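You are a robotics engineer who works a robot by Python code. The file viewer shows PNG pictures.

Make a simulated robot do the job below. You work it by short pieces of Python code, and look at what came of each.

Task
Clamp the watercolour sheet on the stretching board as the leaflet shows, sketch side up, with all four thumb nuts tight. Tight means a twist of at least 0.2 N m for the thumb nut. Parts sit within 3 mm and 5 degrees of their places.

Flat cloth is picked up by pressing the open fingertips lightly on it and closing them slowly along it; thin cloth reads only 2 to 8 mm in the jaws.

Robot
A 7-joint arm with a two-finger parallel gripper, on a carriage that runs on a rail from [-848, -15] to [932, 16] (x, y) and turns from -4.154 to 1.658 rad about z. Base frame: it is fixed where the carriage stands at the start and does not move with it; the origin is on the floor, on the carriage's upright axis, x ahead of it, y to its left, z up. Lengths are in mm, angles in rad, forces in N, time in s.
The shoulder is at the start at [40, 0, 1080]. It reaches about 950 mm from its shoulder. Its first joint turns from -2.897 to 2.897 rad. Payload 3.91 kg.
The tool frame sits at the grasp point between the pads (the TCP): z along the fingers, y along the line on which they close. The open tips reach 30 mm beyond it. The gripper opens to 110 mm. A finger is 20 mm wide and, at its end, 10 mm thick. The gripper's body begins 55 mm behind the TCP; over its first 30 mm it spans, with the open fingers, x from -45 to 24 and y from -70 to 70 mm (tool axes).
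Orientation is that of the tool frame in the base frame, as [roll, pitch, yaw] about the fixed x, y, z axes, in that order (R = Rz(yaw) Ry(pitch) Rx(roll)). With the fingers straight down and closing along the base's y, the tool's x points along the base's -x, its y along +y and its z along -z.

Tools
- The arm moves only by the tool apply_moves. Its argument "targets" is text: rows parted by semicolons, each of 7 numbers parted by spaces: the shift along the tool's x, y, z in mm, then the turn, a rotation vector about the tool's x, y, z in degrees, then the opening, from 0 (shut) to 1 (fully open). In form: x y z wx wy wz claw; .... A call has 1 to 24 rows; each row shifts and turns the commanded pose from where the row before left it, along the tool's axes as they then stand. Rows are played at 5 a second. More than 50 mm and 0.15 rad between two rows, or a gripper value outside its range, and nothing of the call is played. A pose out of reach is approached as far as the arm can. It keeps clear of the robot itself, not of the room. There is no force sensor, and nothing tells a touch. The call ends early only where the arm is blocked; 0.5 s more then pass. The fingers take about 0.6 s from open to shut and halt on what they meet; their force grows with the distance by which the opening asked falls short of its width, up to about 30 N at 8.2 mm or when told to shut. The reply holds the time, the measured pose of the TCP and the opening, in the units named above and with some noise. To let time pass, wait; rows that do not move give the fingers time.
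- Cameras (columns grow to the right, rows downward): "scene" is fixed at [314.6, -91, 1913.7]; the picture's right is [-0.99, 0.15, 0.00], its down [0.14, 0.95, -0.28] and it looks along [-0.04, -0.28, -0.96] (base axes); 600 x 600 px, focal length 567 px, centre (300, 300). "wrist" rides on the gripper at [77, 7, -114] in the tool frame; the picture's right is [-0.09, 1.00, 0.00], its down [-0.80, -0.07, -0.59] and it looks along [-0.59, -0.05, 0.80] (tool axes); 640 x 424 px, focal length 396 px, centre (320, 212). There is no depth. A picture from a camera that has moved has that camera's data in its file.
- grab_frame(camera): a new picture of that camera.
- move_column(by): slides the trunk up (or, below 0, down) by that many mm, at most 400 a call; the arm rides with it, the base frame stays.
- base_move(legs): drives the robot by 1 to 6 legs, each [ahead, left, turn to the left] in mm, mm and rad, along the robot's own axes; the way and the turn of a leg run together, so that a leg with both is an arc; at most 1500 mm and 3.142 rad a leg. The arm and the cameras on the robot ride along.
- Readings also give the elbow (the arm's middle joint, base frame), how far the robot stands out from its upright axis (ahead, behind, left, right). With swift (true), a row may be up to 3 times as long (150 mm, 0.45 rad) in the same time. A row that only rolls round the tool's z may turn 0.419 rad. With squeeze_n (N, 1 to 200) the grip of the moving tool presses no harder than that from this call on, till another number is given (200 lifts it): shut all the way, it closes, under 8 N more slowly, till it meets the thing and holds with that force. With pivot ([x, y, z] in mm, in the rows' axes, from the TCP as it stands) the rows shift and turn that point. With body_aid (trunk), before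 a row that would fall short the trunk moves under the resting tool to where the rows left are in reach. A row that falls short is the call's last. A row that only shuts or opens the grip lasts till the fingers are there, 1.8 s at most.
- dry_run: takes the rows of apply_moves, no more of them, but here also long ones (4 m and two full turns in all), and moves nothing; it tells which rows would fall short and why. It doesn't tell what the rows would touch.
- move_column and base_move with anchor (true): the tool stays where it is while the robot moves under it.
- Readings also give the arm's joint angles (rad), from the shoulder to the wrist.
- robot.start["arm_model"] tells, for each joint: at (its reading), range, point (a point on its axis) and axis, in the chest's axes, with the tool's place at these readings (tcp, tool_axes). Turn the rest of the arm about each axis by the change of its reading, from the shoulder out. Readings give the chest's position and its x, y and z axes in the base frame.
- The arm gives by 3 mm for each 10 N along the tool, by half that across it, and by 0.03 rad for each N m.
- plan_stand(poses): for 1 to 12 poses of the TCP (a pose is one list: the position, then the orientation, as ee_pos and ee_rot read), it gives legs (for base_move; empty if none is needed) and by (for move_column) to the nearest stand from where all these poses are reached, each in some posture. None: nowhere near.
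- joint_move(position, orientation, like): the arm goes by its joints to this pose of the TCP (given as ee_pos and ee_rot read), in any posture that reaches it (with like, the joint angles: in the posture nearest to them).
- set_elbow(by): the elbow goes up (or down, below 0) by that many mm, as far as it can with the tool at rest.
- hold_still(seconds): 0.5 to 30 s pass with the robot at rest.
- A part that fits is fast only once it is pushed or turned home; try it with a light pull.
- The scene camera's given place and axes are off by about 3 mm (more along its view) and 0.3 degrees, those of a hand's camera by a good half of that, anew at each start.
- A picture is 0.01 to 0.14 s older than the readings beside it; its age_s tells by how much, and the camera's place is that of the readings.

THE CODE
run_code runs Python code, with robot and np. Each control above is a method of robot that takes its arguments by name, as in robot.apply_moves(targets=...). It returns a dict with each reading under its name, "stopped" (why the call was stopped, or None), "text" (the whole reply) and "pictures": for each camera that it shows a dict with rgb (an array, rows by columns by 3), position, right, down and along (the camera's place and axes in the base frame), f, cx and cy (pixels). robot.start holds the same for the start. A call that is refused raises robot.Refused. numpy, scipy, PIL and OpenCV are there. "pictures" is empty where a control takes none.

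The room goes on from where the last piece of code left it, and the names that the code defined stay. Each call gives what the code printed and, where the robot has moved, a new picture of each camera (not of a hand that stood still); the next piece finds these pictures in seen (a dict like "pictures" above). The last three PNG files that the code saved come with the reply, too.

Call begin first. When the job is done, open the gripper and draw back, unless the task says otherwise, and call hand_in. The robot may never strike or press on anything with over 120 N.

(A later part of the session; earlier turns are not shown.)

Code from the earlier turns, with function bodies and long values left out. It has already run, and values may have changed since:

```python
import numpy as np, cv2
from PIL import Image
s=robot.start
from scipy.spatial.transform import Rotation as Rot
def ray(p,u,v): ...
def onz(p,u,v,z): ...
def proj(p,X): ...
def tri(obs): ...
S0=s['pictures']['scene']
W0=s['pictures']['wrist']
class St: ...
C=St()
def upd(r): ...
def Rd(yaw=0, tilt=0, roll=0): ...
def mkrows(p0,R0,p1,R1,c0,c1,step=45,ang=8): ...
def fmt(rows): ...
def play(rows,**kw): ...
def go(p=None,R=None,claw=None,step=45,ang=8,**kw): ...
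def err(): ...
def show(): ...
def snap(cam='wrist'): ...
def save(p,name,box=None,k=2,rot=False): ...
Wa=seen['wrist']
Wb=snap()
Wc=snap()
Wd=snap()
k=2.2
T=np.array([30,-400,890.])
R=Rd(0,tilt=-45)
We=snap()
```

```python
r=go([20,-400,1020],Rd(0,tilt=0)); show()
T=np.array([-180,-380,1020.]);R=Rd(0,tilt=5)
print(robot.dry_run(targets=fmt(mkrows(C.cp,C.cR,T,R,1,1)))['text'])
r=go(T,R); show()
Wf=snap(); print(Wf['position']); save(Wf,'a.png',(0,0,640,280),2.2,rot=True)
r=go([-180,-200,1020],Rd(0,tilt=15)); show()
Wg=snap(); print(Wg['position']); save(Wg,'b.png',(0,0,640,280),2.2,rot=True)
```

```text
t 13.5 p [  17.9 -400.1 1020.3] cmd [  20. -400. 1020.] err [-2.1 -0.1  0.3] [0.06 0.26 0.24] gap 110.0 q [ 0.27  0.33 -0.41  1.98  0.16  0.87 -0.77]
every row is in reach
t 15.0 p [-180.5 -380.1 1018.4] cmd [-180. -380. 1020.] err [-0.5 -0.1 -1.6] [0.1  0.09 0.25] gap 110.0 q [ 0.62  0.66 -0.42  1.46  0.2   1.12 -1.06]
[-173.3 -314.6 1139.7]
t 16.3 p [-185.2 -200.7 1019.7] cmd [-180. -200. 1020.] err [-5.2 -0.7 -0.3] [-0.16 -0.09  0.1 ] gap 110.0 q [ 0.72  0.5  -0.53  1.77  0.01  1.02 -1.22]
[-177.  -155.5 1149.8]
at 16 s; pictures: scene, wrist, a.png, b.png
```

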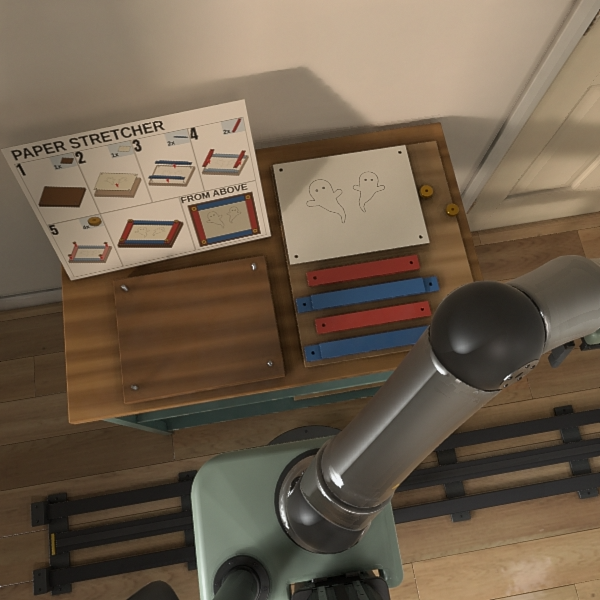

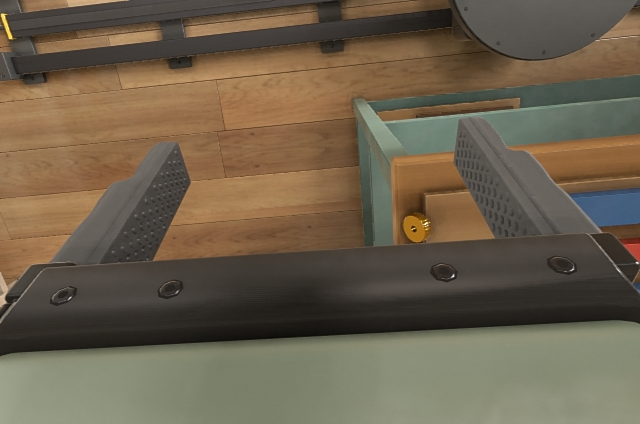

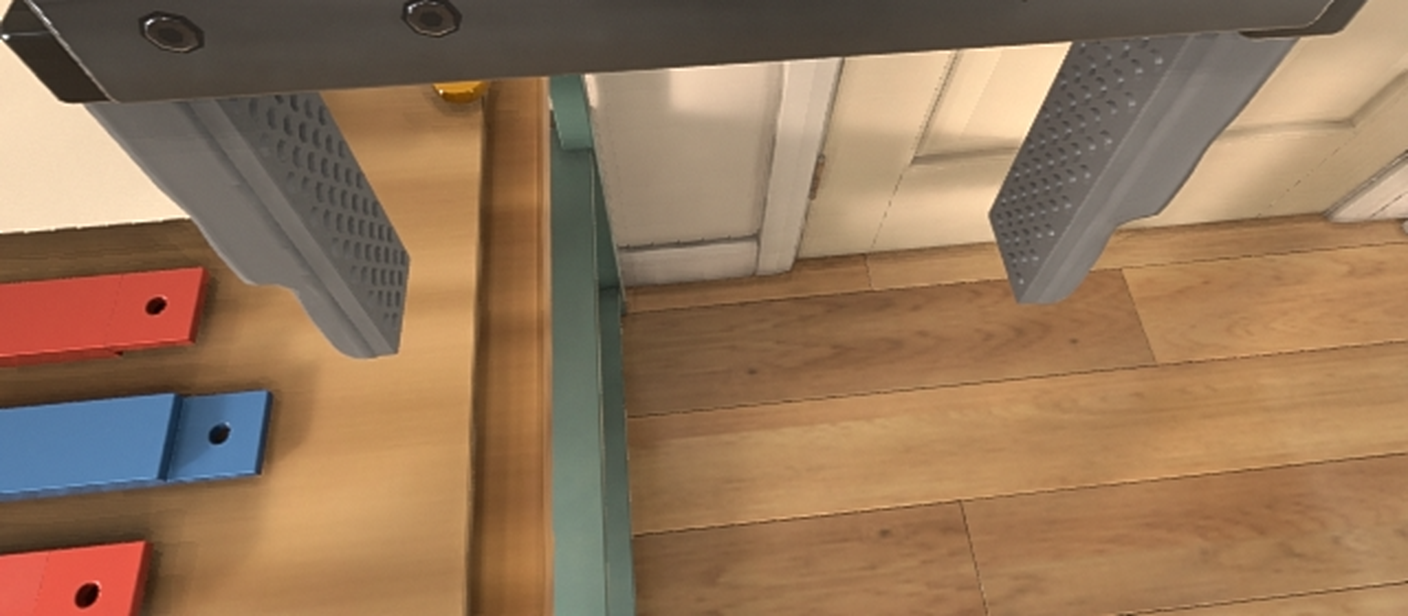

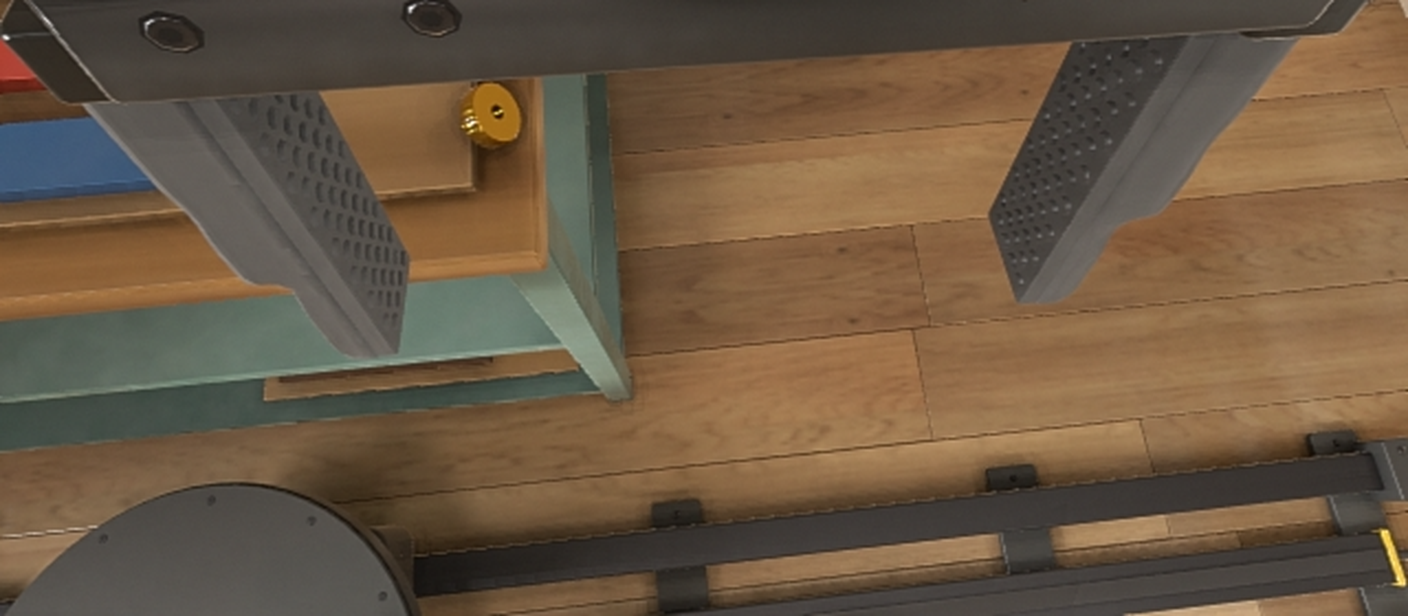

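```python
def wait(t=0.5):
    return upd(robot.hold_still(seconds=t))
for i in range(3): wait(); show()
r=go([120,-540,1020],Rd(0,tilt=0)); show()
for i in range(4): wait(); show(); print(C.r['ee_rot'])
for i in range(3):
    rr=robot.grab_frame(camera='wrist'); p=rr['pictures']['wrist']; print({a:b for a,b in p.items() if a!='rgb'}, rr.get('ee_pos'), rr.get('ee_rot'))
print(rr['text'])
```

```text
t 16.8 p [-185.1 -201.  1020. ] cmd [-180. -200. 1020.] err [-5.1 -1.   0. ] [-0.16 -0.09  0.1 ] gap 110.0 q [ 0.72  0.51 -0.53  1.76  0.01  1.03 -1.21]
t 17.3 p [-185.1 -201.1 1019.9] cmd [-180. -200. 1020.] err [-5.1 -1.1 -0.1] [-0.16 -0.09  0.1 ] gap 110.0 q [ 0.72  0.51 -0.53  1.76  0.01  1.03 -1.21]
t 17.8 p [-185.1 -201.1 1019.9] cmd [-180. -200. 1020.] err [-5.1 -1.1 -0.1] [-0.16 -0.09  0.1 ] gap 110.0 q [ 0.72  0.51 -0.53  1.76  0.01  1.03 -1.21]
t 20.4 p [ 116.7 -539.1 1018.5] cmd [ 120. -540. 1020.] err [-3.3  0.9 -1.5] [ 0.11  0.15 -0.27] gap 110.0 q [ 0.07  0.51 -0.31  1.68  0.18  0.98 -0.44]
t 20.9 p [ 116.6 -539.3 1018.1] cmd [ 120. -540. 1020.] err [-3.4  0.7 -1.9] [ 0.06 -0.03 -0.05] gap 110.0 q [ 0.07  0.51 -0.31  1.68  0.18  0.98 -0.45]
[3.141, -0.001, 1.57]
t 21.4 p [ 116.5 -539.2 1018.2] cmd [ 120. -540. 1020.] err [-3.5  0.8 -1.8] [ 0.06 -0.03 -0.05] gap 110.0 q [ 0.07  0.51 -0.31  1.68  0.18  0.98 -0.45]
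[3.141, -0.001, 1.57]
t 21.9 p [ 116.5 -539.2 1018.2] cmd [ 120. -540. 1020.] err [-3.5  0.8 -1.8] [ 0.06 -0.03 -0.05] gap 110.0 q [ 0.07  0.51 -0.31  1.68  0.18  0.98 -0.45]
[3.141, -0.001, 1.57]
t 22.4 p [ 116.5 -539.2 1018.2] cmd [ 120. -540. 1020.] err [-3.5  0.8 -1.8] [ 0.06 -0.03 -0.05] gap 110.0 q [ 0.07  0.51 -0.31  1.68  0.18  0.98 -0.45]
[3.141, -0.001, 1.57]
{'position': array([ 123.7, -463.2, 1133.7]), 'right': array([ 1.  , -0.09,  0.  ]), 'down': array([-0.07, -0.8 ,  0.59]), 'along': array([-0.05, -0.59, -0.81]), 'f': 396.3, 'cx': 320.0, 'cy': 212.0, 'age_s': 0.029} None None
{'position': array([ 123.7, -463.2, 1133.7]), 'right': array([ 1.  , -0.09,  0.  ]), 'down': array([-0.07, -0.8 ,  0.59]), 'along': array([-0.05, -0.59, -0.81]), 'f': 396.3, 'cx': 320.0, 'cy': 212.0, 'age_s': 0.029} None None
{'position': array([ 123.7, -463.2, 1133.7]), 'right': array([ 1.  , -0.09,  0.  ]), 'down': array([-0.07, -0.8 ,  0.59]), 'along': array([-0.05, -0.59, -0.81]), 'f': 396.3, 'cx': 320.0, 'cy': 212.0, 'age_s': 0.029} None None
taken
at 22 s; pictures: scene, wrist
```

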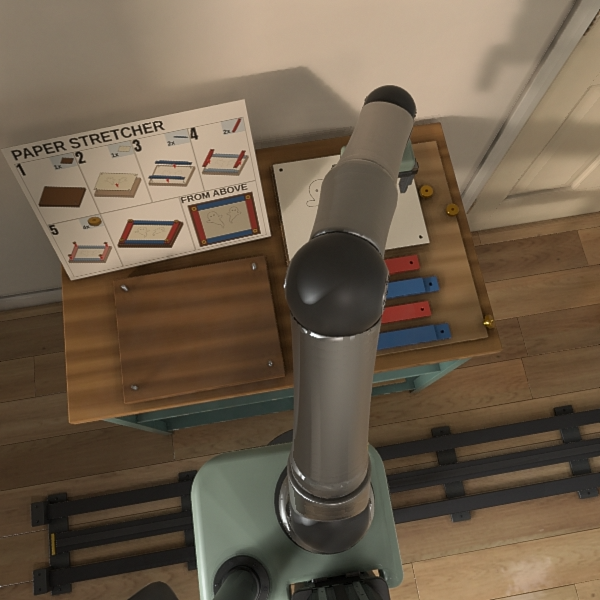

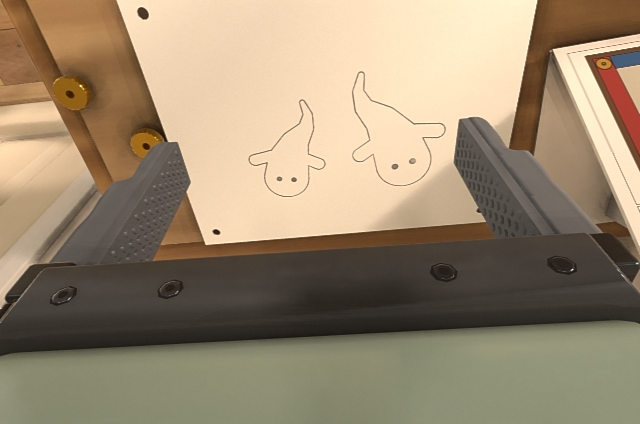

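```python
def sync(): C.cp=C.p.copy(); C.cR=C.R.copy()
for i in range(3):
    sync(); go([120,-540,1020],Rd(0)); show()
for i in range(2):
    sync(); play([[0,0,0,0,0,0,1]]); show()
for d in ([0.5,0,0],[0.5,0,0],[-0.5,0,0],[-0.5,0,0],[0,1,0],[0,-1,0],[0,0,1],[0,0,-1],[30,0,0],[-30,0,0]):
    sync(); go(C.p+d); show()
```

```text
t 22.9 p [ 121.6 -541.5 1020.8] cmd [ 120. -540. 1020.] err [ 1.6 -1.5  0.8] [ 0.06 -0.03 -0.05] gap 110.0 q [ 0.07  0.51 -0.31  1.68  0.18  0.98 -0.44]
t 23.5 p [ 120.6 -538.8 1020.2] cmd [ 120. -540. 1020.] err [0.6 1.2 0.2] [ 0.06 -0.03 -0.05] gap 110.0 q [ 0.07  0.5  -0.31  1.69  0.18  0.98 -0.44]
t 23.9 p [ 118.  -539.  1019.7] cmd [ 120. -540. 1020.] err [-2.   1.  -0.3] [ 0.06 -0.03  0.47] gap 110.0 q [ 0.07  0.51 -0.31  1.68  0.18  0.98 -0.45]
t 24.2 p [ 118.  -538.9 1019.6] cmd [ 118.  -539.  1019.7] err [ 0.   0.1 -0.1] [0. 0. 0.] gap 110.0 q [ 0.07  0.51 -0.31  1.68  0.18  0.98 -0.45]
t 24.5 p [ 118.  -538.9 1019.6] cmd [ 118.  -538.9 1019.6] err [0. 0. 0.] [0. 0. 0.] gap 110.0 q [ 0.07  0.51 -0.31  1.68  0.18  0.98 -0.45]
t 25.0 p [ 120.5 -541.4 1019.8] cmd [ 118.5 -538.9 1019.6] err [ 2.  -2.5  0.2] [0. 0. 0.] gap 110.0 q [ 0.07  0.51 -0.31  1.68  0.18  0.98 -0.45]
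t 25.6 p [ 121.2 -542.1 1020. ] cmd [ 121.  -541.4 1019.8] err [ 0.2 -0.7  0.2] [0. 0. 0.] gap 110.0 q [ 0.07  0.51 -0.31  1.68  0.18  0.98 -0.45]
t 25.9 p [ 121.2 -542.1 1020. ] cmd [ 120.7 -542.1 1020. ] err [0.5 0.  0. ] [0. 0. 0.] gap 110.0 q [ 0.07  0.51 -0.31  1.68  0.18  0.98 -0.45]
t 26.2 p [ 121.2 -542.  1020. ] cmd [ 120.7 -542.1 1020. ] err [0.5 0.1 0. ] [0. 0. 0.] gap 110.0 q [ 0.07  0.51 -0.31  1.68  0.18  0.98 -0.45]
t 26.6 p [ 120.3 -540.2 1020.6] cmd [ 121.2 -541.  1020. ] err [-0.9  0.8  0.6] [0. 0. 0.] gap 110.0 q [ 0.07  0.51 -0.31  1.68  0.18  0.98 -0.45]
t 27.2 p [ 120.9 -542.9 1019.9] cmd [ 120.3 -541.2 1020.6] err [ 0.6 -1.7 -0.7] [0. 0. 0.] gap 110.0 q [ 0.07  0.51 -0.31  1.68  0.18  0.98 -0.45]
t 27.6 p [ 121.  -540.7 1021.9] cmd [ 120.9 -542.9 1020.9] err [0.1 2.2 1. ] [0. 0. 0.] gap 110.0 q [ 0.07  0.51 -0.31  1.68  0.18  0.98 -0.45]
t 28.1 p [ 120.5 -542.3 1019.9] cmd [ 121.  -540.7 1020.9] err [-0.5 -1.6 -1. ] [0. 0. 0.] gap 110.0 q [ 0.07  0.51 -0.31  1.68  0.18  0.98 -0.45]
t 28.8 p [ 149.8 -540.7 1021.5] cmd [ 150.5 -542.3 1019.9] err [-0.7  1.6  1.6] [-0.    0.07  0.  ] gap 110.0 q [ 0.02  0.48 -0.3   1.71  0.17  0.97 -0.39]
t 29.4 p [ 119.4 -541.3 1021.7] cmd [ 119.8 -540.7 1021.5] err [-0.4 -0.6  0.2] [ 0.12 -0.07 -0.  ] gap 110.0 q [ 0.07  0.51 -0.3   1.68  0.17  0.99 -0.45]
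at 29 s; pictures: scene, wrist
```

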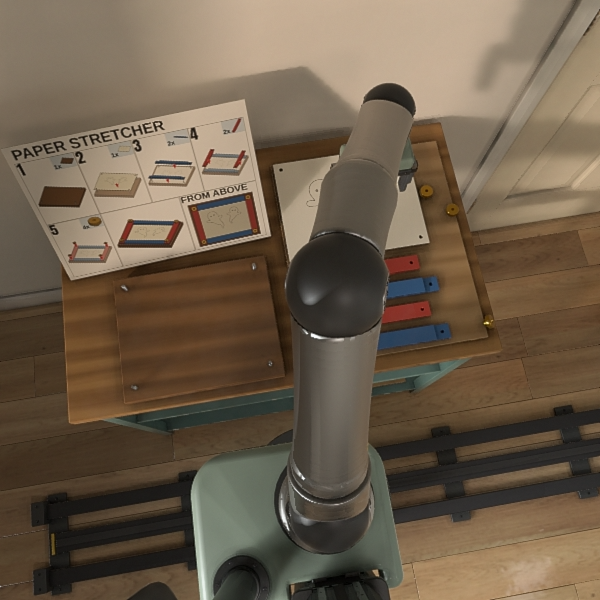

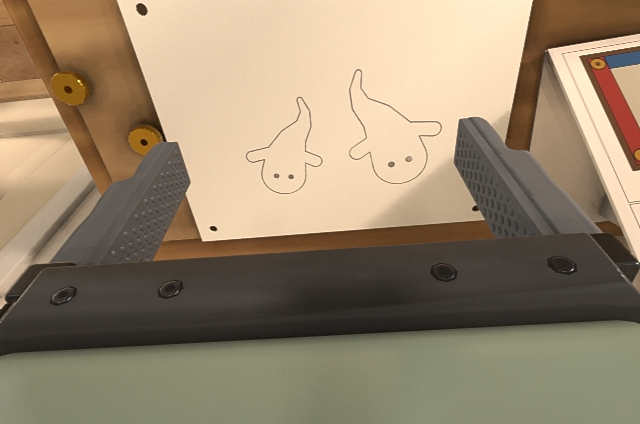

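```python
views=[]
def look(tag=None):
    wait(0.5)
    p=snap(); p['tp']=C.p.copy(); p['tR']=C.R.copy(); p['q']=C.q.copy(); p['gap']=C.gap; p['tag']=tag
    views.append(p); return p
sync()
def camgo(target,yaw,tilt,dist,roll=0,row=110,col=320):
    # put the target at pixel (col,row), dist mm from the camera
    R=Rd(yaw,tilt,roll)
    d=CT[:,2]+CT[:,1]*(row-212)/396.3+CT[:,0]*(col-320)/396.3; d/=np.linalg.norm(d)
    return np.array(target)-R@(ct+d*dist),R
Rs=[];ts=[]
for i in range(3):
    p=look(); Rc=np.c_[p['right'],p['down'],p['along']]; Rs.append(p['tR'].T@Rc); ts.append(p['tR'].T@(p['position']-p['tp']))
R0_=Rot.from_euler('xyz',s['ee_rot']).as_matrix()
Rs.append(R0_.T@np.c_[W0['right'],W0['down'],W0['along']]); ts.append(R0_.T@(W0['position']-np.array(s['ee_pos'])))
CT=Rot.from_matrix(Rs).mean().as_matrix(); ct=np.mean(ts,0); print(np.round(CT,4),ct,ts)
tg=[120,-590,821]
for yaw,tilt,dist,roll in [(0,10,430,0),(30,0,400,0),(-35,0,400,0),(0,-10,330,0),(0,20,380,0)]:
    T,R=camgo(tg,yaw,tilt,dist,roll); print(T)
    print(robot.dry_run(targets=fmt(mkrows(C.cp,C.cR,T,R,1,1)))['text'])
print(onz(S0,245,100,1000),onz(S0,245,100,1050),onz(S0,245,100,950))
```

```text
[[-0.09 -0.8  -0.59]
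 [ 1.   -0.07 -0.05]
 [ 0.   -0.59  0.8 ]] [  76.75    6.42 -114.29] [array([  76.36,    6.49, -114.12]), array([  76.36,    6.59, -114.12]), array([  76.36,    6.59, -114.12]), array([  77.9 ,    5.99, -114.8 ])]
[ 128.43 -557.13 1115.63]
every row is in reach
[  90.23 -523.64 1077.62]
every row is in reach
[ 167.56 -534.97 1077.62]
every row is in reach
[ 124.98 -511.15 1001.77]
every row is in reach
[ 126.7  -610.44 1066.92]
every row is in reach
[ 318.34 -758.53 1000.  ] [ 318.14 -722.   1050.  ] [ 318.55 -795.05  950.  ]
at 31 s; pictures: scene, wrist
```

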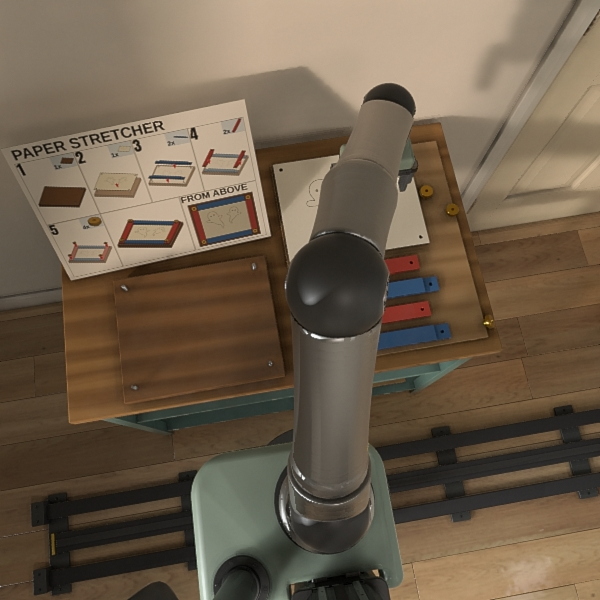

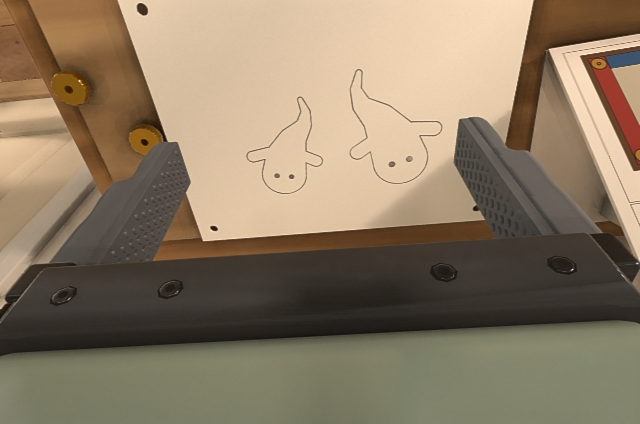

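```python
for tg,yaw,tilt,dist,roll in [([120,-590,821],0,10,430,0),([120,-590,821],30,0,400,0),([120,-590,821],-35,0,400,0),([120,-560,821],0,-10,330,0),([120,-590,821],0,20,380,0),
    ([40,-520,821],60,0,300,0),([-5,-507,821],0,0,220,0),([230,-480,821],-40,0,260,0),([120,-400,805],0,10,380,0),([120,-400,805],45,10,380,0),([120,-400,805],-45,10,380,0),([120,-340,805],0,10,330,0)]:
    T,R=camgo(tg,yaw,tilt,dist,roll); 
    go(T,R); p=look('cal'); 
    print(T,err()[0],p['tR'].T@(p['position']-p['tp']), np.degrees(Rot.from_matrix(CT.T@p['tR'].T@np.c_[p['right'],p['down'],p['along']]).as_rotvec()))
def sheet(vs,name,cols=3,h=270):
    n=len(vs);rows=(n+cols-1)//cols
    M=np.zeros((rows*h,cols*640,3),np.uint8)
    for i,p in enumerate(vs): M[(i//cols)*h:(i//cols+1)*h,(i%cols)*640:(i%cols+1)*640]=p['rgb'][:h]
    Image.fromarray(M).save(name)
sheet(views[3:],'a.png')
```

```text
[ 128.43 -557.13 1115.63] [-0.13  0.73 -2.53] [  74.73    6.09 -115.26] [-0.03 -0.02 -0.08]
[  90.23 -523.64 1077.62] [ 2.07  1.24 -1.22] [  76.4     5.49 -113.21] [-0.1   0.14 -0.04]
[ 167.56 -534.97 1077.62] [ 1.14  1.67 -2.72] [  76.2     7.14 -114.97] [-0.13  0.07  0.01]
[ 124.98 -481.15 1001.77] [1.12 1.35 0.73] [  76.63    6.34 -114.21] [-0.14  0.19  0.03]
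[ 126.7  -610.44 1066.92] [-0.3   0.64 -1.02] [  74.89    5.79 -115.38] [-0.17  0.16 -0.23]
[  11.59 -499.05  984.9 ] [ 2.51 -0.35 -3.  ] [  78.45    6.05 -114.51] [-0.14  0.04 -0.04]
[  -3.82 -501.74  910.71] [ 1.32 -1.46 -2.11] [  78.16    5.48 -115.24] [-0.13  0.17 -0.1 ]
[ 244.93 -466.2   947.8 ] [ 3.67 -2.7  -3.7 ] [  75.31    5.04 -115.49] [-0.02  0.14 -0.01]
[ 126.7  -377.43 1050.73] [ 2.1   1.23 -4.23] [  75.98    6.05 -115.19] [ 0.1   0.06 -0.17]
[ 108.78 -379.3  1050.73] [ 1.32 -0.3  -3.83] [  77.05    7.59 -115.37] [0.01 0.08 0.01]
[ 140.7  -388.78 1050.73] [ 2.4  -1.22 -3.33] [  76.17    4.31 -115.54] [0.01 0.17 0.08]
[ 124.98 -327.73 1001.83] [ 1.02  0.23 -1.83] [  76.19    5.95 -114.07] [ 0.    0.06 -0.02]
at 58 s; pictures: scene, wrist, a.png
```

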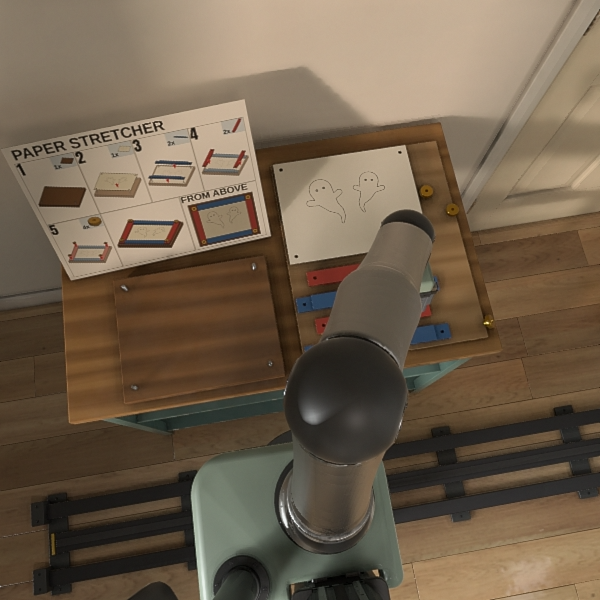

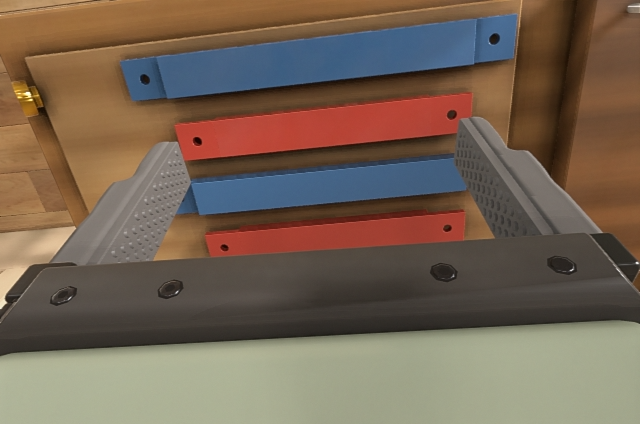

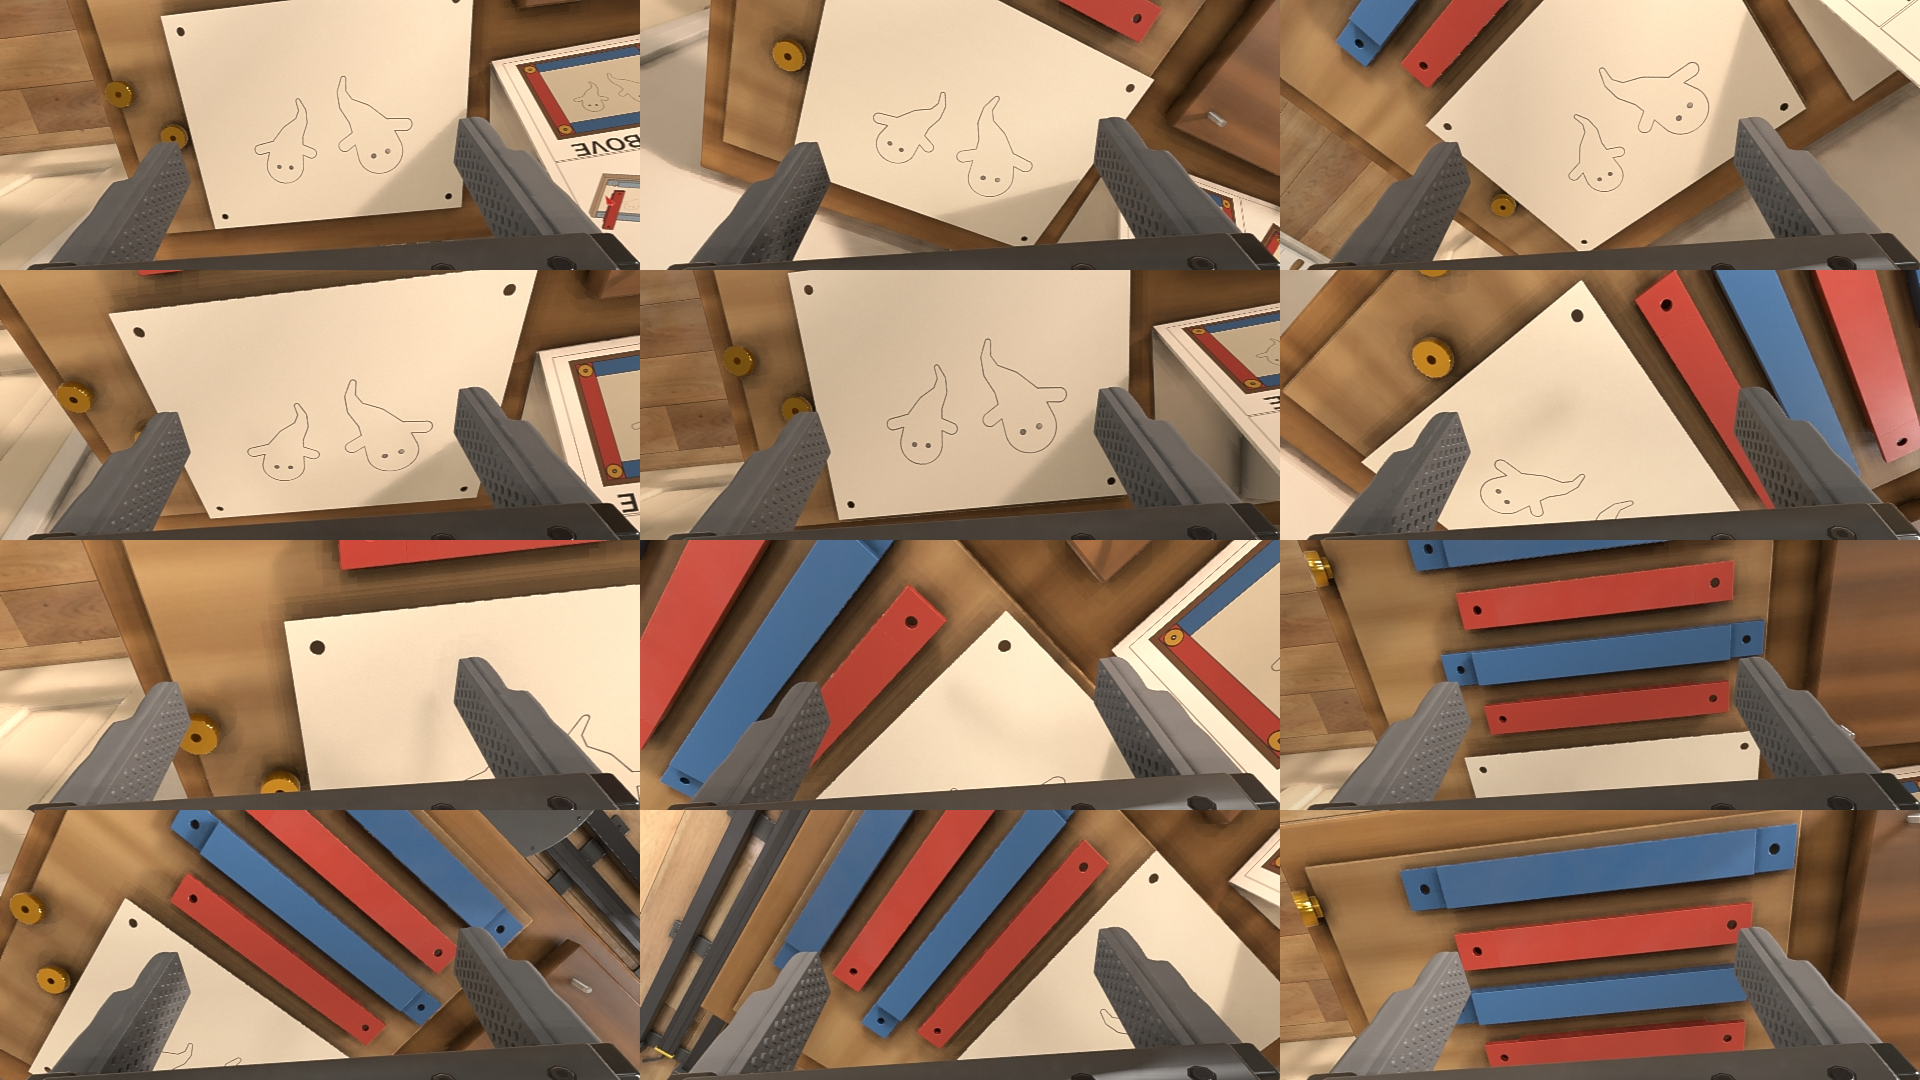

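```python
from scipy.optimize import least_squares
from scipy import ndimage as ndi
def blob(p,uv,rad=12,dark=True,ret=False):
    a=p['rgb'].astype(float); g=a.max(2)
    u,v=int(round(uv[0])),int(round(uv[1]))
    if u<rad or v<rad or u>=g.shape[1]-rad or v>=g.shape[0]-rad: return None
    w=g[v-rad:v+rad+1,u-rad:u+rad+1]
    bg=np.median(w); lo=ndi.gaussian_filter(w,1.0).min()
    if bg-lo<35: return None
    m=w<(bg+lo)/2; L,n=ndi.label(m); best=None
    for i in range(1,n+1):
        mm=L==i
        if mm.sum()<8 or mm[0].any() or mm[-1].any() or mm[:,0].any() or mm[:,-1].any(): continue
        c=ndi.center_of_mass(mm); d=np.hypot(c[0]-rad,c[1]-rad)
        if best is None or d<best[0]: best=(d,mm)
    if best is None: return None
    mm=ndi.binary_fill_holes(best[1]); dil=ndi.binary_dilation(mm,iterations=2); ring=ndi.binary_dilation(dil,iterations=1)&~dil
    bg=np.median(w[ring]); er=ndi.binary_erosion(mm); lo=np.percentile(w[er],75) if er.any() else w[mm].min()
    if np.percentile(w[ring],10)<0.75*bg: return None
    wt=np.clip((bg-w)/(bg-lo),0,1)*dil; wt[er]=1
    c=ndi.center_of_mass(wt)
    out=np.array([u-rad+c[1]+0.5,v-rad+c[0]+0.5])
    return (out,wt.sum()) if ret else out
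P0={}
for n,(u,v,z) in dict(sFL=(420.6,236.9,821),sFR=(296.3,256.4,821),sBR=(281,170,821),sBL=(399.7,152.3,821),
   r1a=(411.3,262.5,808),r1b=(314.8,277.8,808),b1a=(430.4,284,798),b1b=(304.4,304.3,798),r2a=(422.3,309.3,808),r2b=(323.5,325.2,808),b2a=(442.2,331.4,798),b2b=(312.9,352.8,798)).items():
    P0[n]=onz(S0,u,v,z)
obs=[]
cal=views[2:]
for i,p in enumerate(cal):
    for n,X in P0.items():
        uv=proj(p,X)
        if uv[1]>245: continue
        b=blob(p,uv,14)
        if b is not None: obs.append((i,n,b))
print(len(obs))
names=list(P0)
def campose(p,x,mode):
    if mode=='cam': Rc=np.c_[p['right'],p['down'],p['along']]; o=p['position']
    else: Rc=p['tR']@CT; o=p['tp']+p['tR']@ct
    return o+Rc@x[:3], Rc@Rot.from_rotvec(x[3:6]).as_matrix()
def res(x,mode):
    out=[]
    for i,n,b in obs:
        o,Rc=campose(cal[i],x,mode); j=names.index(n); d=Rc.T@(x[8+3*j:11+3*j]-o); xy=d[:2]/d[2]
        xy=xy*(1+x[7]*(xy@xy))
        out+=list(np.array([320,212])+396.3*(1+x[6])*xy-b)
    return np.r_[out,x[:3]/3*0.3,x[3:6]/0.004*0.3]
for mode in('cam','tool'):
    x0=np.r_[np.zeros(8),np.concatenate([P0[n] for n in names])]
    f=least_squares(res,x0,args=(mode,),loss='soft_l1',f_scale=0.7,x_scale='jac')
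    rr=f.fun[:-6].reshape(-1,2); print(mode,'rms',np.sqrt((rr**2).mean()),np.median(np.abs(rr)),f.x[:3],np.degrees(f.x[3:6]),np.round(f.x[6:8],4))
    for j,n in enumerate(names): print(n,f.x[8+3*j:11+3*j],sum(o[1]==n for o in obs))
    for i in range(len(cal)): 
        m=[k for k,o in enumerate(obs) if o[0]==i]; print(i,len(m),rr[m].mean(0),rr[m].std(0))
```

```text
44
cam rms 0.7184006752736288 0.2949398978928741 [-1.76 -3.93 -2.58] [-0.39  0.44 -0.06] [0.01 0.01]
sFL [  -6.31 -505.76  818.8 ] 6
sFR [ 256.34 -500.87  820.98] 4
sBR [ 259.77 -700.91  824.34] 5
sBL [  -1.1  -706.38  823.01] 5
r1a [  23.24 -454.51  813.77] 4
r1b [ 225.83 -451.45  813.08] 6
b1a [  -7.45 -404.48  808.15] 3
b1b [ 255.13 -399.24  808.32] 2
r2a [  21.48 -353.31  814.9 ] 3
r2b [ 223.12 -349.33  816.41] 4
b2a [ 103.96 -164.61  794.4 ] 0
b2b [ 252.39 -298.64  809.75] 2
0 1 [0.23 0.95] [0. 0.]
1 3 [ 0.78 -0.15] [0.15 0.01]
2 3 [0.16 0.41] [0.28 0.17]
3 3 [0.18 0.62] [0.19 0.5 ]
4 3 [-0.42 -0.57] [0.08 0.16]
5 3 [-0.32 -0.06] [0.12 0.18]
6 4 [ 1.35 -0.04] [2.03 0.24]
code14:56: RuntimeWarning: Mean of empty slice.
  m=[k for k,o in enumerate(obs) if o[0]==i]; print(i,len(m),rr[m].mean(0),rr[m].std(0))
numpy/_core/_methods.py:136: RuntimeWarning: invalid value encountered in divide
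  ret = um.true_divide(
numpy/_core/_methods.py:222: RuntimeWarning: Degrees of freedom <= 0 for slice
  ret = _var(a, axis=axis, dtype=dtype, out=out, ddof=ddof,
numpy/_core/_methods.py:180: RuntimeWarning: invalid value encountered in divide
  arrmean = um.true_divide(arrmean, div, out=arrmean,
numpy/_core/_methods.py:211: RuntimeWarning: invalid value encountered in divide
  ret = um.true_divide(
7 0 [nan nan] [nan nan]
8 0 [nan nan] [nan nan]
9 8 [-0.23  0.7 ] [0.25 0.28]
10 7 [-0.03 -0.19] [0.22 0.22]
11 5 [-0.05 -0.96] [0.23 0.38]
12 4 [-0.   -0.26] [0.27 0.47]
tool rms 0.7550997914021388 0.2726528100763801 [-0.08  0.31 -3.89] [-0.18  0.36 -0.22] [0.01 0.01]
sFL [  -3.63 -505.75  825.18] 6
sFR [ 255.52 -501.02  825.49] 4
sBR [ 258.84 -699.34  827.86] 5
sBL [   1.35 -703.9   828.64] 5
r1a [  25.48 -455.27  819.98] 4
r1b [ 225.64 -452.18  817.49] 6
b1a [  -5.81 -406.61  811.5 ] 3
b1b [ 256.08 -401.69  808.56] 2
r2a [  22.58 -355.59  817.37] 3
r2b [ 223.44 -351.14  819.99] 4
b2a [ -27.09 -298.14  819.43] 0
b2b [ 254.87 -300.98  807.14] 2
0 1 [-0.43 -0.38] [0. 0.]
1 3 [ 0.19 -0.09] [0.19 0.11]
2 3 [-0.3  -0.07] [0.42 0.4 ]
3 3 [0.42 0.68] [0.22 0.6 ]
4 3 [ 0.35 -0.1 ] [0.12 0.07]
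5 3 [-0.32 -0.05] [0.16 0.2 ]
6 4 [ 1.29 -0.05] [2.14 0.35]
7 0 [nan nan] [nan nan]
8 0 [nan nan] [nan nan]
9 8 [-0.27  0.87] [0.3  0.28]
10 7 [ 0.26 -0.12] [0.39 0.17]
11 5 [-0.13 -1.14] [0.32 0.36]
12 4 [-0.19 -0.09] [0.39 0.31]
at 58 s; pictures: none, as the robot has not moved
```

```python
lst=[([120,-590,821],0,10,430,0),([120,-590,821],30,0,400,0),([120,-590,821],-35,0,400,0),([120,-560,821],0,-10,330,0),([120,-590,821],0,20,380,0),
    ([40,-520,821],60,0,300,0),([-5,-507,821],0,0,220,0),([230,-480,821],-40,0,260,0),([120,-400,805],0,10,380,0),([120,-400,805],45,10,380,0),([120,-400,805],-45,10,380,0),([120,-340,805],0,10,330,0)]
for p,a in zip(views[3:],lst): p['cp'],p['cR']=camgo(*a)
cal=views[3:]
AM=s['arm_model']
def FK(q,chp=np.array([278.5,5.4,1079.3]),chR=np.array([[-0.0014,-1,0.0001],[1,-0.0014,-0.0001],[0.0001,0.0001,1]]).T):
    R=np.eye(3);t=np.zeros(3)
    for a,pt,ax,qq in zip(AM['at'],AM['point'],AM['axis'],q):
        ax=np.array(ax)/np.linalg.norm(ax); Rj=Rot.from_rotvec(ax*(qq-a)).as_matrix(); pt=np.array(pt)
        t=t+R@(pt-Rj@pt); R=R@Rj
    return chp+chR@(R@np.array(AM['tcp'])+t), chR@R@np.array(AM['tool_axes']).T
for p in cal:
    fp,fR=FK(p['q']); p['fp'],p['fR']=fp,fR
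    Rc=np.c_[p['right'],p['down'],p['along']]; Rt=Rc@CT.T; pt=p['position']-Rt@ct
    rv=lambda R:np.degrees(Rot.from_matrix(R@p['cR'].T).as_rotvec())
    print('tool',p['tp']-p['cp'],rv(p['tR']),'cam',pt-p['cp'],rv(Rt),'fk',fp-p['cp'],rv(fR))
P1={n:f.x[8+3*j:11+3*j] for j,n in enumerate(names)}; P1['b2a']=np.array([-5,-305,809.])
obs=[]
for i,p in enumerate(cal):
    for n,X in P1.items():
        uv=proj(p,X-[0,0,3])
        if uv[1]>245: continue
        b=blob(p,uv,12)
        if b is None: b=blob(p,uv,18)
        if b is not None and np.linalg.norm(b-uv)<9: obs.append((i,n,b))
def campose(p,x,mode):
    if mode=='cam': Rc=np.c_[p['right'],p['down'],p['along']]; o=p['position']
    elif mode=='cmd': Rc=p['cR']@CT; o=p['cp']+p['cR']@ct
    elif mode=='fk': Rc=p['fR']@CT; o=p['fp']+p['fR']@ct
    else: Rc=p['tR']@CT; o=p['tp']+p['tR']@ct
    return o+Rc@x[:3], Rc@Rot.from_rotvec(x[3:6]).as_matrix()
def res(x,mode):
    out=[]
    for i,n,b in obs:
        o,Rc=campose(cal[i],x,mode); j=names.index(n); d=Rc.T@(x[8+3*j:11+3*j]-o); xy=d[:2]/d[2]
        xy=xy*(1+x[7]*(xy@xy))
        out+=list(np.array([320,212])+396.3*(1+x[6])*xy-b)
    return np.r_[out,x[:3]/2*0.5,x[3:6]/0.003*0.5,x[6]*1000,x[7]*1000]
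for mode in('cam','tool','cmd','fk'):
    x0=np.r_[np.zeros(8),np.concatenate([P1[n] for n in names])]
    f=least_squares(res,x0,args=(mode,),loss='soft_l1',f_scale=0.7,x_scale='jac')
    rr=f.fun[:-8].reshape(-1,2); print(mode,len(obs),'rms',np.sqrt((rr**2).mean()),np.median(np.abs(rr)),f.x[:3],np.degrees(f.x[3:6]),np.round(f.x[6:8],4))
    print([ (n,f.x[8+3*j:11+3*j]) for j,n in enumerate(names[:6])])
    print([np.round(rr[[k for k,o in enumerate(obs) if o[0]==i]].mean(0),1).tolist() for i in range(len(cal))])
```

```text
tool [-0.13  0.73 -2.53] [-0.2  -0.02 -0.28] cam [-0.53 -1.48 -1.89] [-0.23  0.03 -0.22] fk [ 0.7  -0.89 -3.87] [-0.12  0.11 -0.26]
tool [ 2.07  1.24 -1.22] [-0.04  0.41 -0.19] cam [ 1.82  0.44 -2.17] [-0.09  0.28 -0.08] fk [ 3.43  0.95 -3.24] [-0.07  0.33 -0.24]
tool [ 1.14  1.67 -2.72] [-0.01  0.19 -0.17] cam [ 1.38  0.51 -1.88] [-0.14  0.23 -0.13] fk [ 1.47  1.32 -3.44] [ 0.01  0.33 -0.26]
tool [1.12 1.35 0.73] [-0.08  0.2  -0.37] cam [1.46 0.94 0.92] [-0.24  0.06 -0.26] fk [ 2.44  2.3  -1.64] [-0.03  0.1  -0.42]
tool [-0.3   0.64 -1.02] [-0.4   0.14 -0.51] cam [-0.61 -1.9  -0.52] [-0.57  0.07 -0.23] fk [-0.85  0.15 -1.65] [-0.36  0.24 -0.49]
tool [ 2.51 -0.35 -3.  ] [-0.29  0.37 -0.23] cam [ 1.12  0.1  -2.58] [-0.36  0.25 -0.17] fk [ 2.71  0.15 -3.2 ] [-0.44  0.39 -0.26]
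tool [ 1.32 -1.46 -2.11] [-0.17  0.09 -0.1 ] cam [ 0.75 -0.33 -0.99] [-0.31  0.03  0.08] fk [ 0.89 -0.52 -3.1 ] [-0.19  0.17 -0.12]
tool [ 3.67 -2.7  -3.7 ] [-0.37  0.36 -0.32] cam [ 1.91 -3.17 -2.46] [-0.46  0.29 -0.23] fk [ 2.85 -2.89 -3.65] [-0.43  0.28 -0.38]
tool [ 2.1   1.23 -4.23] [-0.15 -0.09 -0.46] cam [ 1.87  0.53 -3.58] [-0.05 -0.08 -0.28] fk [ 2.36 -0.07 -4.23] [-0.1   0.01 -0.37]
tool [ 1.32 -0.3  -3.83] [-0.41  0.04 -0.41] cam [ 2.22  0.74 -2.73] [-0.35 -0.01 -0.39] fk [ 2.83 -0.03 -3.42] [-0.42  0.08 -0.38]
tool [ 2.4  -1.22 -3.33] [-0.2   0.25 -0.07] cam [ 0.64 -0.58 -2.2 ] [-0.34  0.12 -0.07] fk [ 2.47  0.04 -4.31] [-0.22  0.2  -0.06]
tool [ 1.02  0.23 -1.83] [-0.37  0.03 -0.38] cam [ 0.69 -0.29 -2.14] [-0.37 -0.01 -0.34] fk [ 1.71 -0.23 -3.41] [-0.35 -0.   -0.28]
cam 50 rms 0.5526153219941443 0.3075484569518565 [-1.03  0.33 -1.66] [-0.    0.36 -0.01] [-0. -0.]
[('sFL', array([  -5.45, -505.81,  822.4 ])), ('sFR', array([ 255.26, -499.95,  827.04])), ('sBR', array([ 260.33, -702.19,  824.98])), ('sBL', array([  -1.03, -707.04,  824.75])), ('r1a', array([  24.07, -454.43,  817.74])), ('r1b', array([ 224.41, -450.39,  820.88]))]
[[1.0, 0.0], [0.6, 0.1], [0.1, 0.6], [-0.3, -0.8], [-0.2, -0.6], [0.3, -0.2], [-0.6, 0.9], [0.3, -0.2], [-0.2, 0.7], [-0.1, 0.1], [-0.2, -0.9], [0.1, -0.1]]
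tool 50 rms 0.540407199183677 0.264009927219945 [ 0.82  0.83 -0.82] [-0.17  0.25 -0.18] [0. 0.]
[('sFL', array([  -3.33, -505.48,  827.04])), ('sFR', array([ 256.16, -501.34,  825.18])), ('sBR', array([ 259.1 , -699.74,  828.19])), ('sBL', array([   0.77, -704.26,  828.51])), ('r1a', array([  25.79, -454.96,  821.71])), ('r1b', array([ 225.5 , -451.51,  820.22]))]
[[0.2, -0.1], [-0.2, -0.1], [0.4, 0.5], [0.4, -0.5], [-0.5, -0.2], [0.1, -0.2], [-0.1, -0.0], [-0.1, 0.3], [-0.3, 0.8], [0.3, 0.0], [-0.3, -1.2], [-0.1, -0.1]]
cmd 50 rms 0.7754163938439963 0.3534909972022007 [ 1.33  8.87 -4.03] [ 0.79  0.11 -0.34] [-0. -0.]
[('sFL', array([  -4.61, -505.78,  833.16])), ('sFR', array([ 253.84, -499.12,  834.  ])), ('sBR', array([ 260.47, -699.78,  829.96])), ('sBL', array([   0.51, -705.89,  829.37])), ('r1a', array([  24.31, -454.44,  828.89])), ('r1b', array([ 222.98, -449.37,  829.43]))]
[[0.8, 0.6], [0.9, -1.1], [-0.5, -0.1], [0.1, 0.1], [-0.9, 0.2], [-0.3, 0.1], [0.3, -0.0], [2.2, 0.2], [0.3, -1.0], [-0.1, 0.4], [0.0, 0.2], [-1.1, 0.5]]
fk 50 rms 0.48254979408073684 0.28853435366192315 [ 0.44 -0.43  0.38] [-0.05  0.31  0.01] [0. 0.]
[('sFL', array([  -3.46, -504.68,  822.49])), ('sFR', array([ 256.59, -500.02,  824.8 ])), ('sBR', array([ 260.03, -699.92,  823.44])), ('sBL', array([  -0.19, -704.64,  821.83])), ('r1a', array([  26.04, -454.21,  817.61])), ('r1b', array([ 226.05, -450.84,  818.65]))]
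[[-0.2, -0.4], [-0.3, -0.6], [0.3, 0.1], [-1.0, 1.0], [0.8, 0.5], [0.2, -0.3], [0.7, 0.2], [-0.3, -0.5], [0.1, -0.1], [0.1, 0.1], [-0.0, -0.1], [-0.3, 0.4]]
at 58 s; pictures: none, as the robot has not moved
```

```python
def look(tag=None,w=0.5):
    if w: wait(w)
    p=snap(); p['tp']=C.p.copy(); p['tR']=C.R.copy(); p['q']=C.q.copy(); p['gap']=C.gap; p['tag']=tag; p['cp']=C.cp.copy(); p['cR']=C.cR.copy()
    ch=np.array(C.r['chest position']); cR=np.array(C.r['chest axes']).T
    p['fp'],p['fR']=FK(C.q,ch,cR)
    views.append(p); return p
T,R=camgo([-4,-505,823],0,0,200,row=90); go(T,R)
p=look('step'); b0,a=blob(p,proj(p,[-4,-505,823]),20,ret=True); print(b0,a)
X0=onz(p,*b0,823); p0=p
for d in [[0.5,0,0]]*4+[[-0.5,0,0]]*4+[[0,0.5,0]]*3+[[0,-0.5,0]]*3+[[3,0,0],[-3,0,0],[0,3,0],[0,-3,0]]:
    go(C.cp+d); p=look('step'); b=blob(p,proj(p,[-4,-505,823]),20)
    print('cmd',C.cp-p0['cp'],'img',(X0-onz(p0,*b,823))[:2],'tool',p['tp']-p0['tp'],'cam',p['position']-p0['position'],'fk',p['fp']-p0['fp'])
save(p,'a.png',(270,40,370,140),8)
```

```text
[317.64  94.06] 211.6759776536313
cmd [0.5 0.  0. ] img [ 1.41 -0.9 ] tool [1.3 0.9 0.2] cam [0.6 0.2 2.6] fk [ 1.44 -0.85  0.1 ]
cmd [1. 0. 0.] img [ 2.41 -1.06] tool [1.6 1.2 0.5] cam [1.6 0.3 3.4] fk [ 2.63 -0.94  0.64]
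cmd [1.5 0.  0. ] img [ 2.38 -1.03] tool [1.6 1.2 0.5] cam [1.6 0.3 3.4] fk [ 2.63 -0.94  0.64]
cmd [2. 0. 0.] img [ 3.23 -2.18] tool [ 2.8 -2.   0.3] cam [ 3.3 -1.7  1.8] fk [ 3.36 -1.97  0.1 ]
cmd [1.5 0.  0. ] img [ 3.22 -2.18] tool [ 2.8 -2.   0.3] cam [ 3.3 -1.6  1.8] fk [ 3.36 -1.97  0.1 ]
cmd [1. 0. 0.] img [ 2.24 -2.03] tool [ 1.1 -0.3  1.4] cam [ 2.6 -1.6  2.3] fk [ 3.32 -2.41  0.42]
cmd [0.5 0.  0. ] img [ 2.26 -2.05] tool [ 1.1 -0.3  1.4] cam [ 2.7 -1.6  2.3] fk [ 3.32 -2.41  0.42]
cmd [0. 0. 0.] img [ 1.24 -1.87] tool [ 0.6 -1.9 -0.6] cam [-0.2 -0.8  2.3] fk [ 1.93 -2.1  -0.12]
cmd [0.  0.5 0. ] img [ 1.24 -1.9 ] tool [ 0.6 -1.9 -0.6] cam [-0.1 -0.8  2.3] fk [ 1.93 -2.1  -0.12]
cmd [0. 1. 0.] img [ 1.34 -1.25] tool [ 1.   0.2 -0.4] cam [ 0.5 -0.2  2.2] fk [ 0.9  -1.36  0.42]
cmd [0.  1.5 0. ] img [ 1.35 -1.25] tool [ 1.   0.2 -0.4] cam [ 0.5 -0.2  2.2] fk [ 1.86 -1.92  0.42]
cmd [0. 1. 0.] img [ 1.35 -1.25] tool [ 1.   0.2 -0.4] cam [ 0.5 -0.2  2.2] fk [ 0.9  -1.36  0.42]
cmd [0.  0.5 0. ] img [ 1.34 -1.24] tool [ 1.   0.2 -0.4] cam [ 0.5 -0.2  2.2] fk [ 0.9  -1.36  0.42]
cmd [0. 0. 0.] img [ 1.26 -1.89] tool [ 0.1 -1.4 -1.2] cam [ 0.9 -2.4  0.4] fk [ 0.8  -2.09 -0.92]
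cmd [3. 0. 0.] img [ 4.38 -1.33] tool [ 2.8 -0.7 -0.4] cam [ 4.1 -0.8  0.4] fk [ 4.19 -1.77 -0.9 ]
cmd [0. 0. 0.] img [ 1.78 -0.94] tool [ 0.2 -1.2 -1. ] cam [ 1.1 -0.3 -0.1] fk [ 1.96 -0.94 -1.38]
cmd [0. 3. 0.] img [2.2  1.68] tool [ 1.1  2.8 -0.5] cam [2.4 2.6 2. ] fk [ 2.61  1.57 -1.35]
cmd [0. 0. 0.] img [ 1.77 -1.3 ] tool [ 1.7 -0.8 -1.2] cam [ 2.2 -1.5  1. ] fk [ 1.63 -1.76 -0.85]
at 77 s; pictures: scene, wrist, a.png
```

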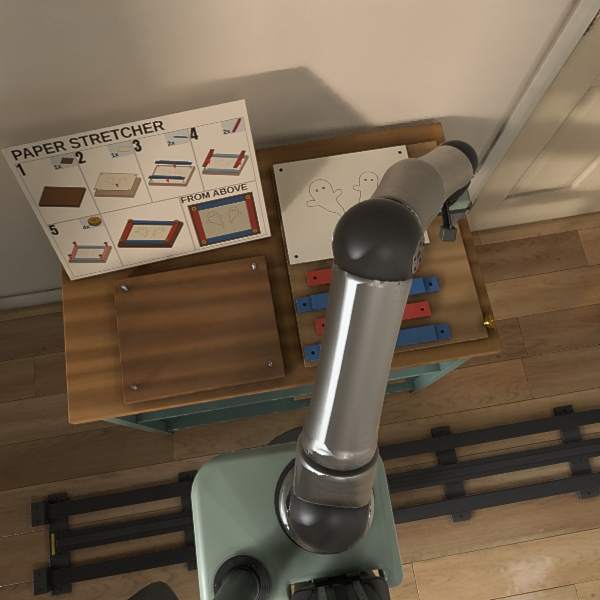

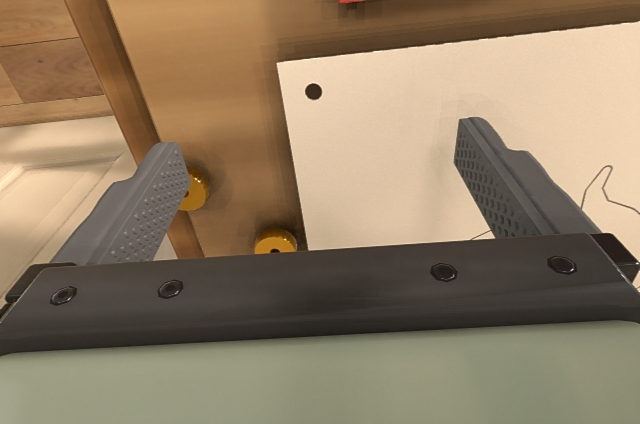

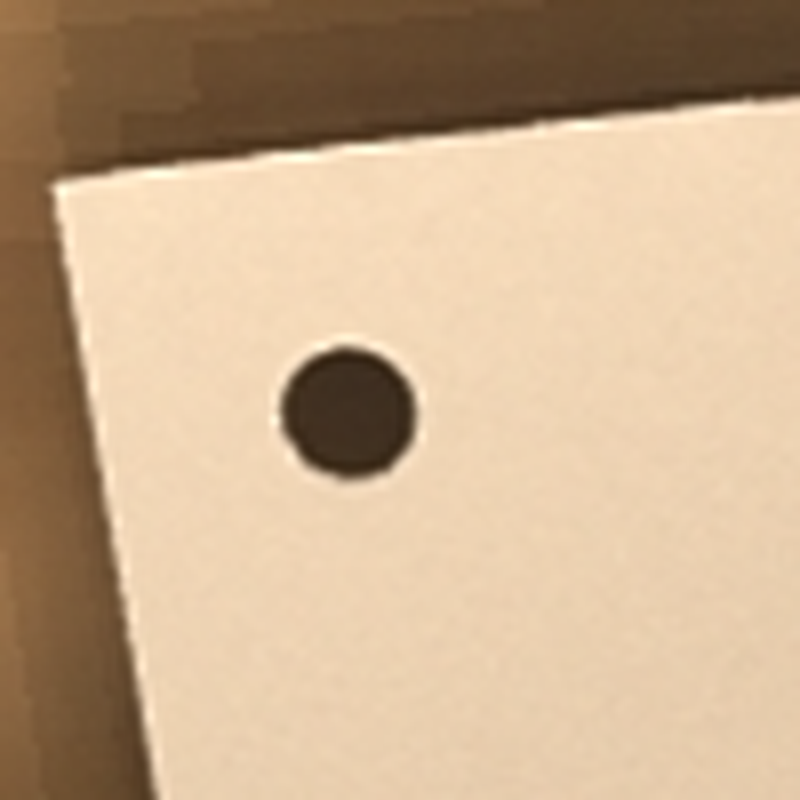

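```python
print('leaf br',tri([(S0,271,237),(Wa,298,118),(views[3],491,62)]))
studs0={n:onz(S0,u,v,835) for n,(u,v) in dict(FL=(269.7,364),FR=(134,387.5),BR=(124.3,288),BL=(253.8,266.5)).items()}
print(studs0)
go(C.cp+[0,0,100])
sv=[]
for tg,yaw,tilt,dist in [([470,-385,830],0,10,430),([340,-385,830],60,0,330),([600,-385,830],-60,0,330),([470,-285,830],0,0,330),([470,-475,830],0,0,330)]:
    T,R=camgo(tg,yaw,tilt,dist); print(T)
    go(T,R); sv.append(look('board'))
sheet(sv,'a.png',cols=2)
```

```text
leaf br (array([ 302.42, -564.59,  794.77]), [array([ 1.5, -0.5]), array([ 2. , -1.2]), array([0.9, 0.4])])
{'FL': array([ 343.89, -287.17,  835.  ]), 'FR': array([ 604.3, -280.9,  835. ]), 'BR': array([ 610.15, -481.87,  835.  ]), 'BL': array([ 349.03, -488.58,  835.  ])}
[ 478.43 -352.13 1124.63]
[ 302.43 -357.56 1021.71]
[ 642.55 -366.18 1021.71]
[ 474.98 -238.74 1021.71]
[ 474.98 -428.74 1021.71]
at 93 s; pictures: scene, wrist, a.png
```

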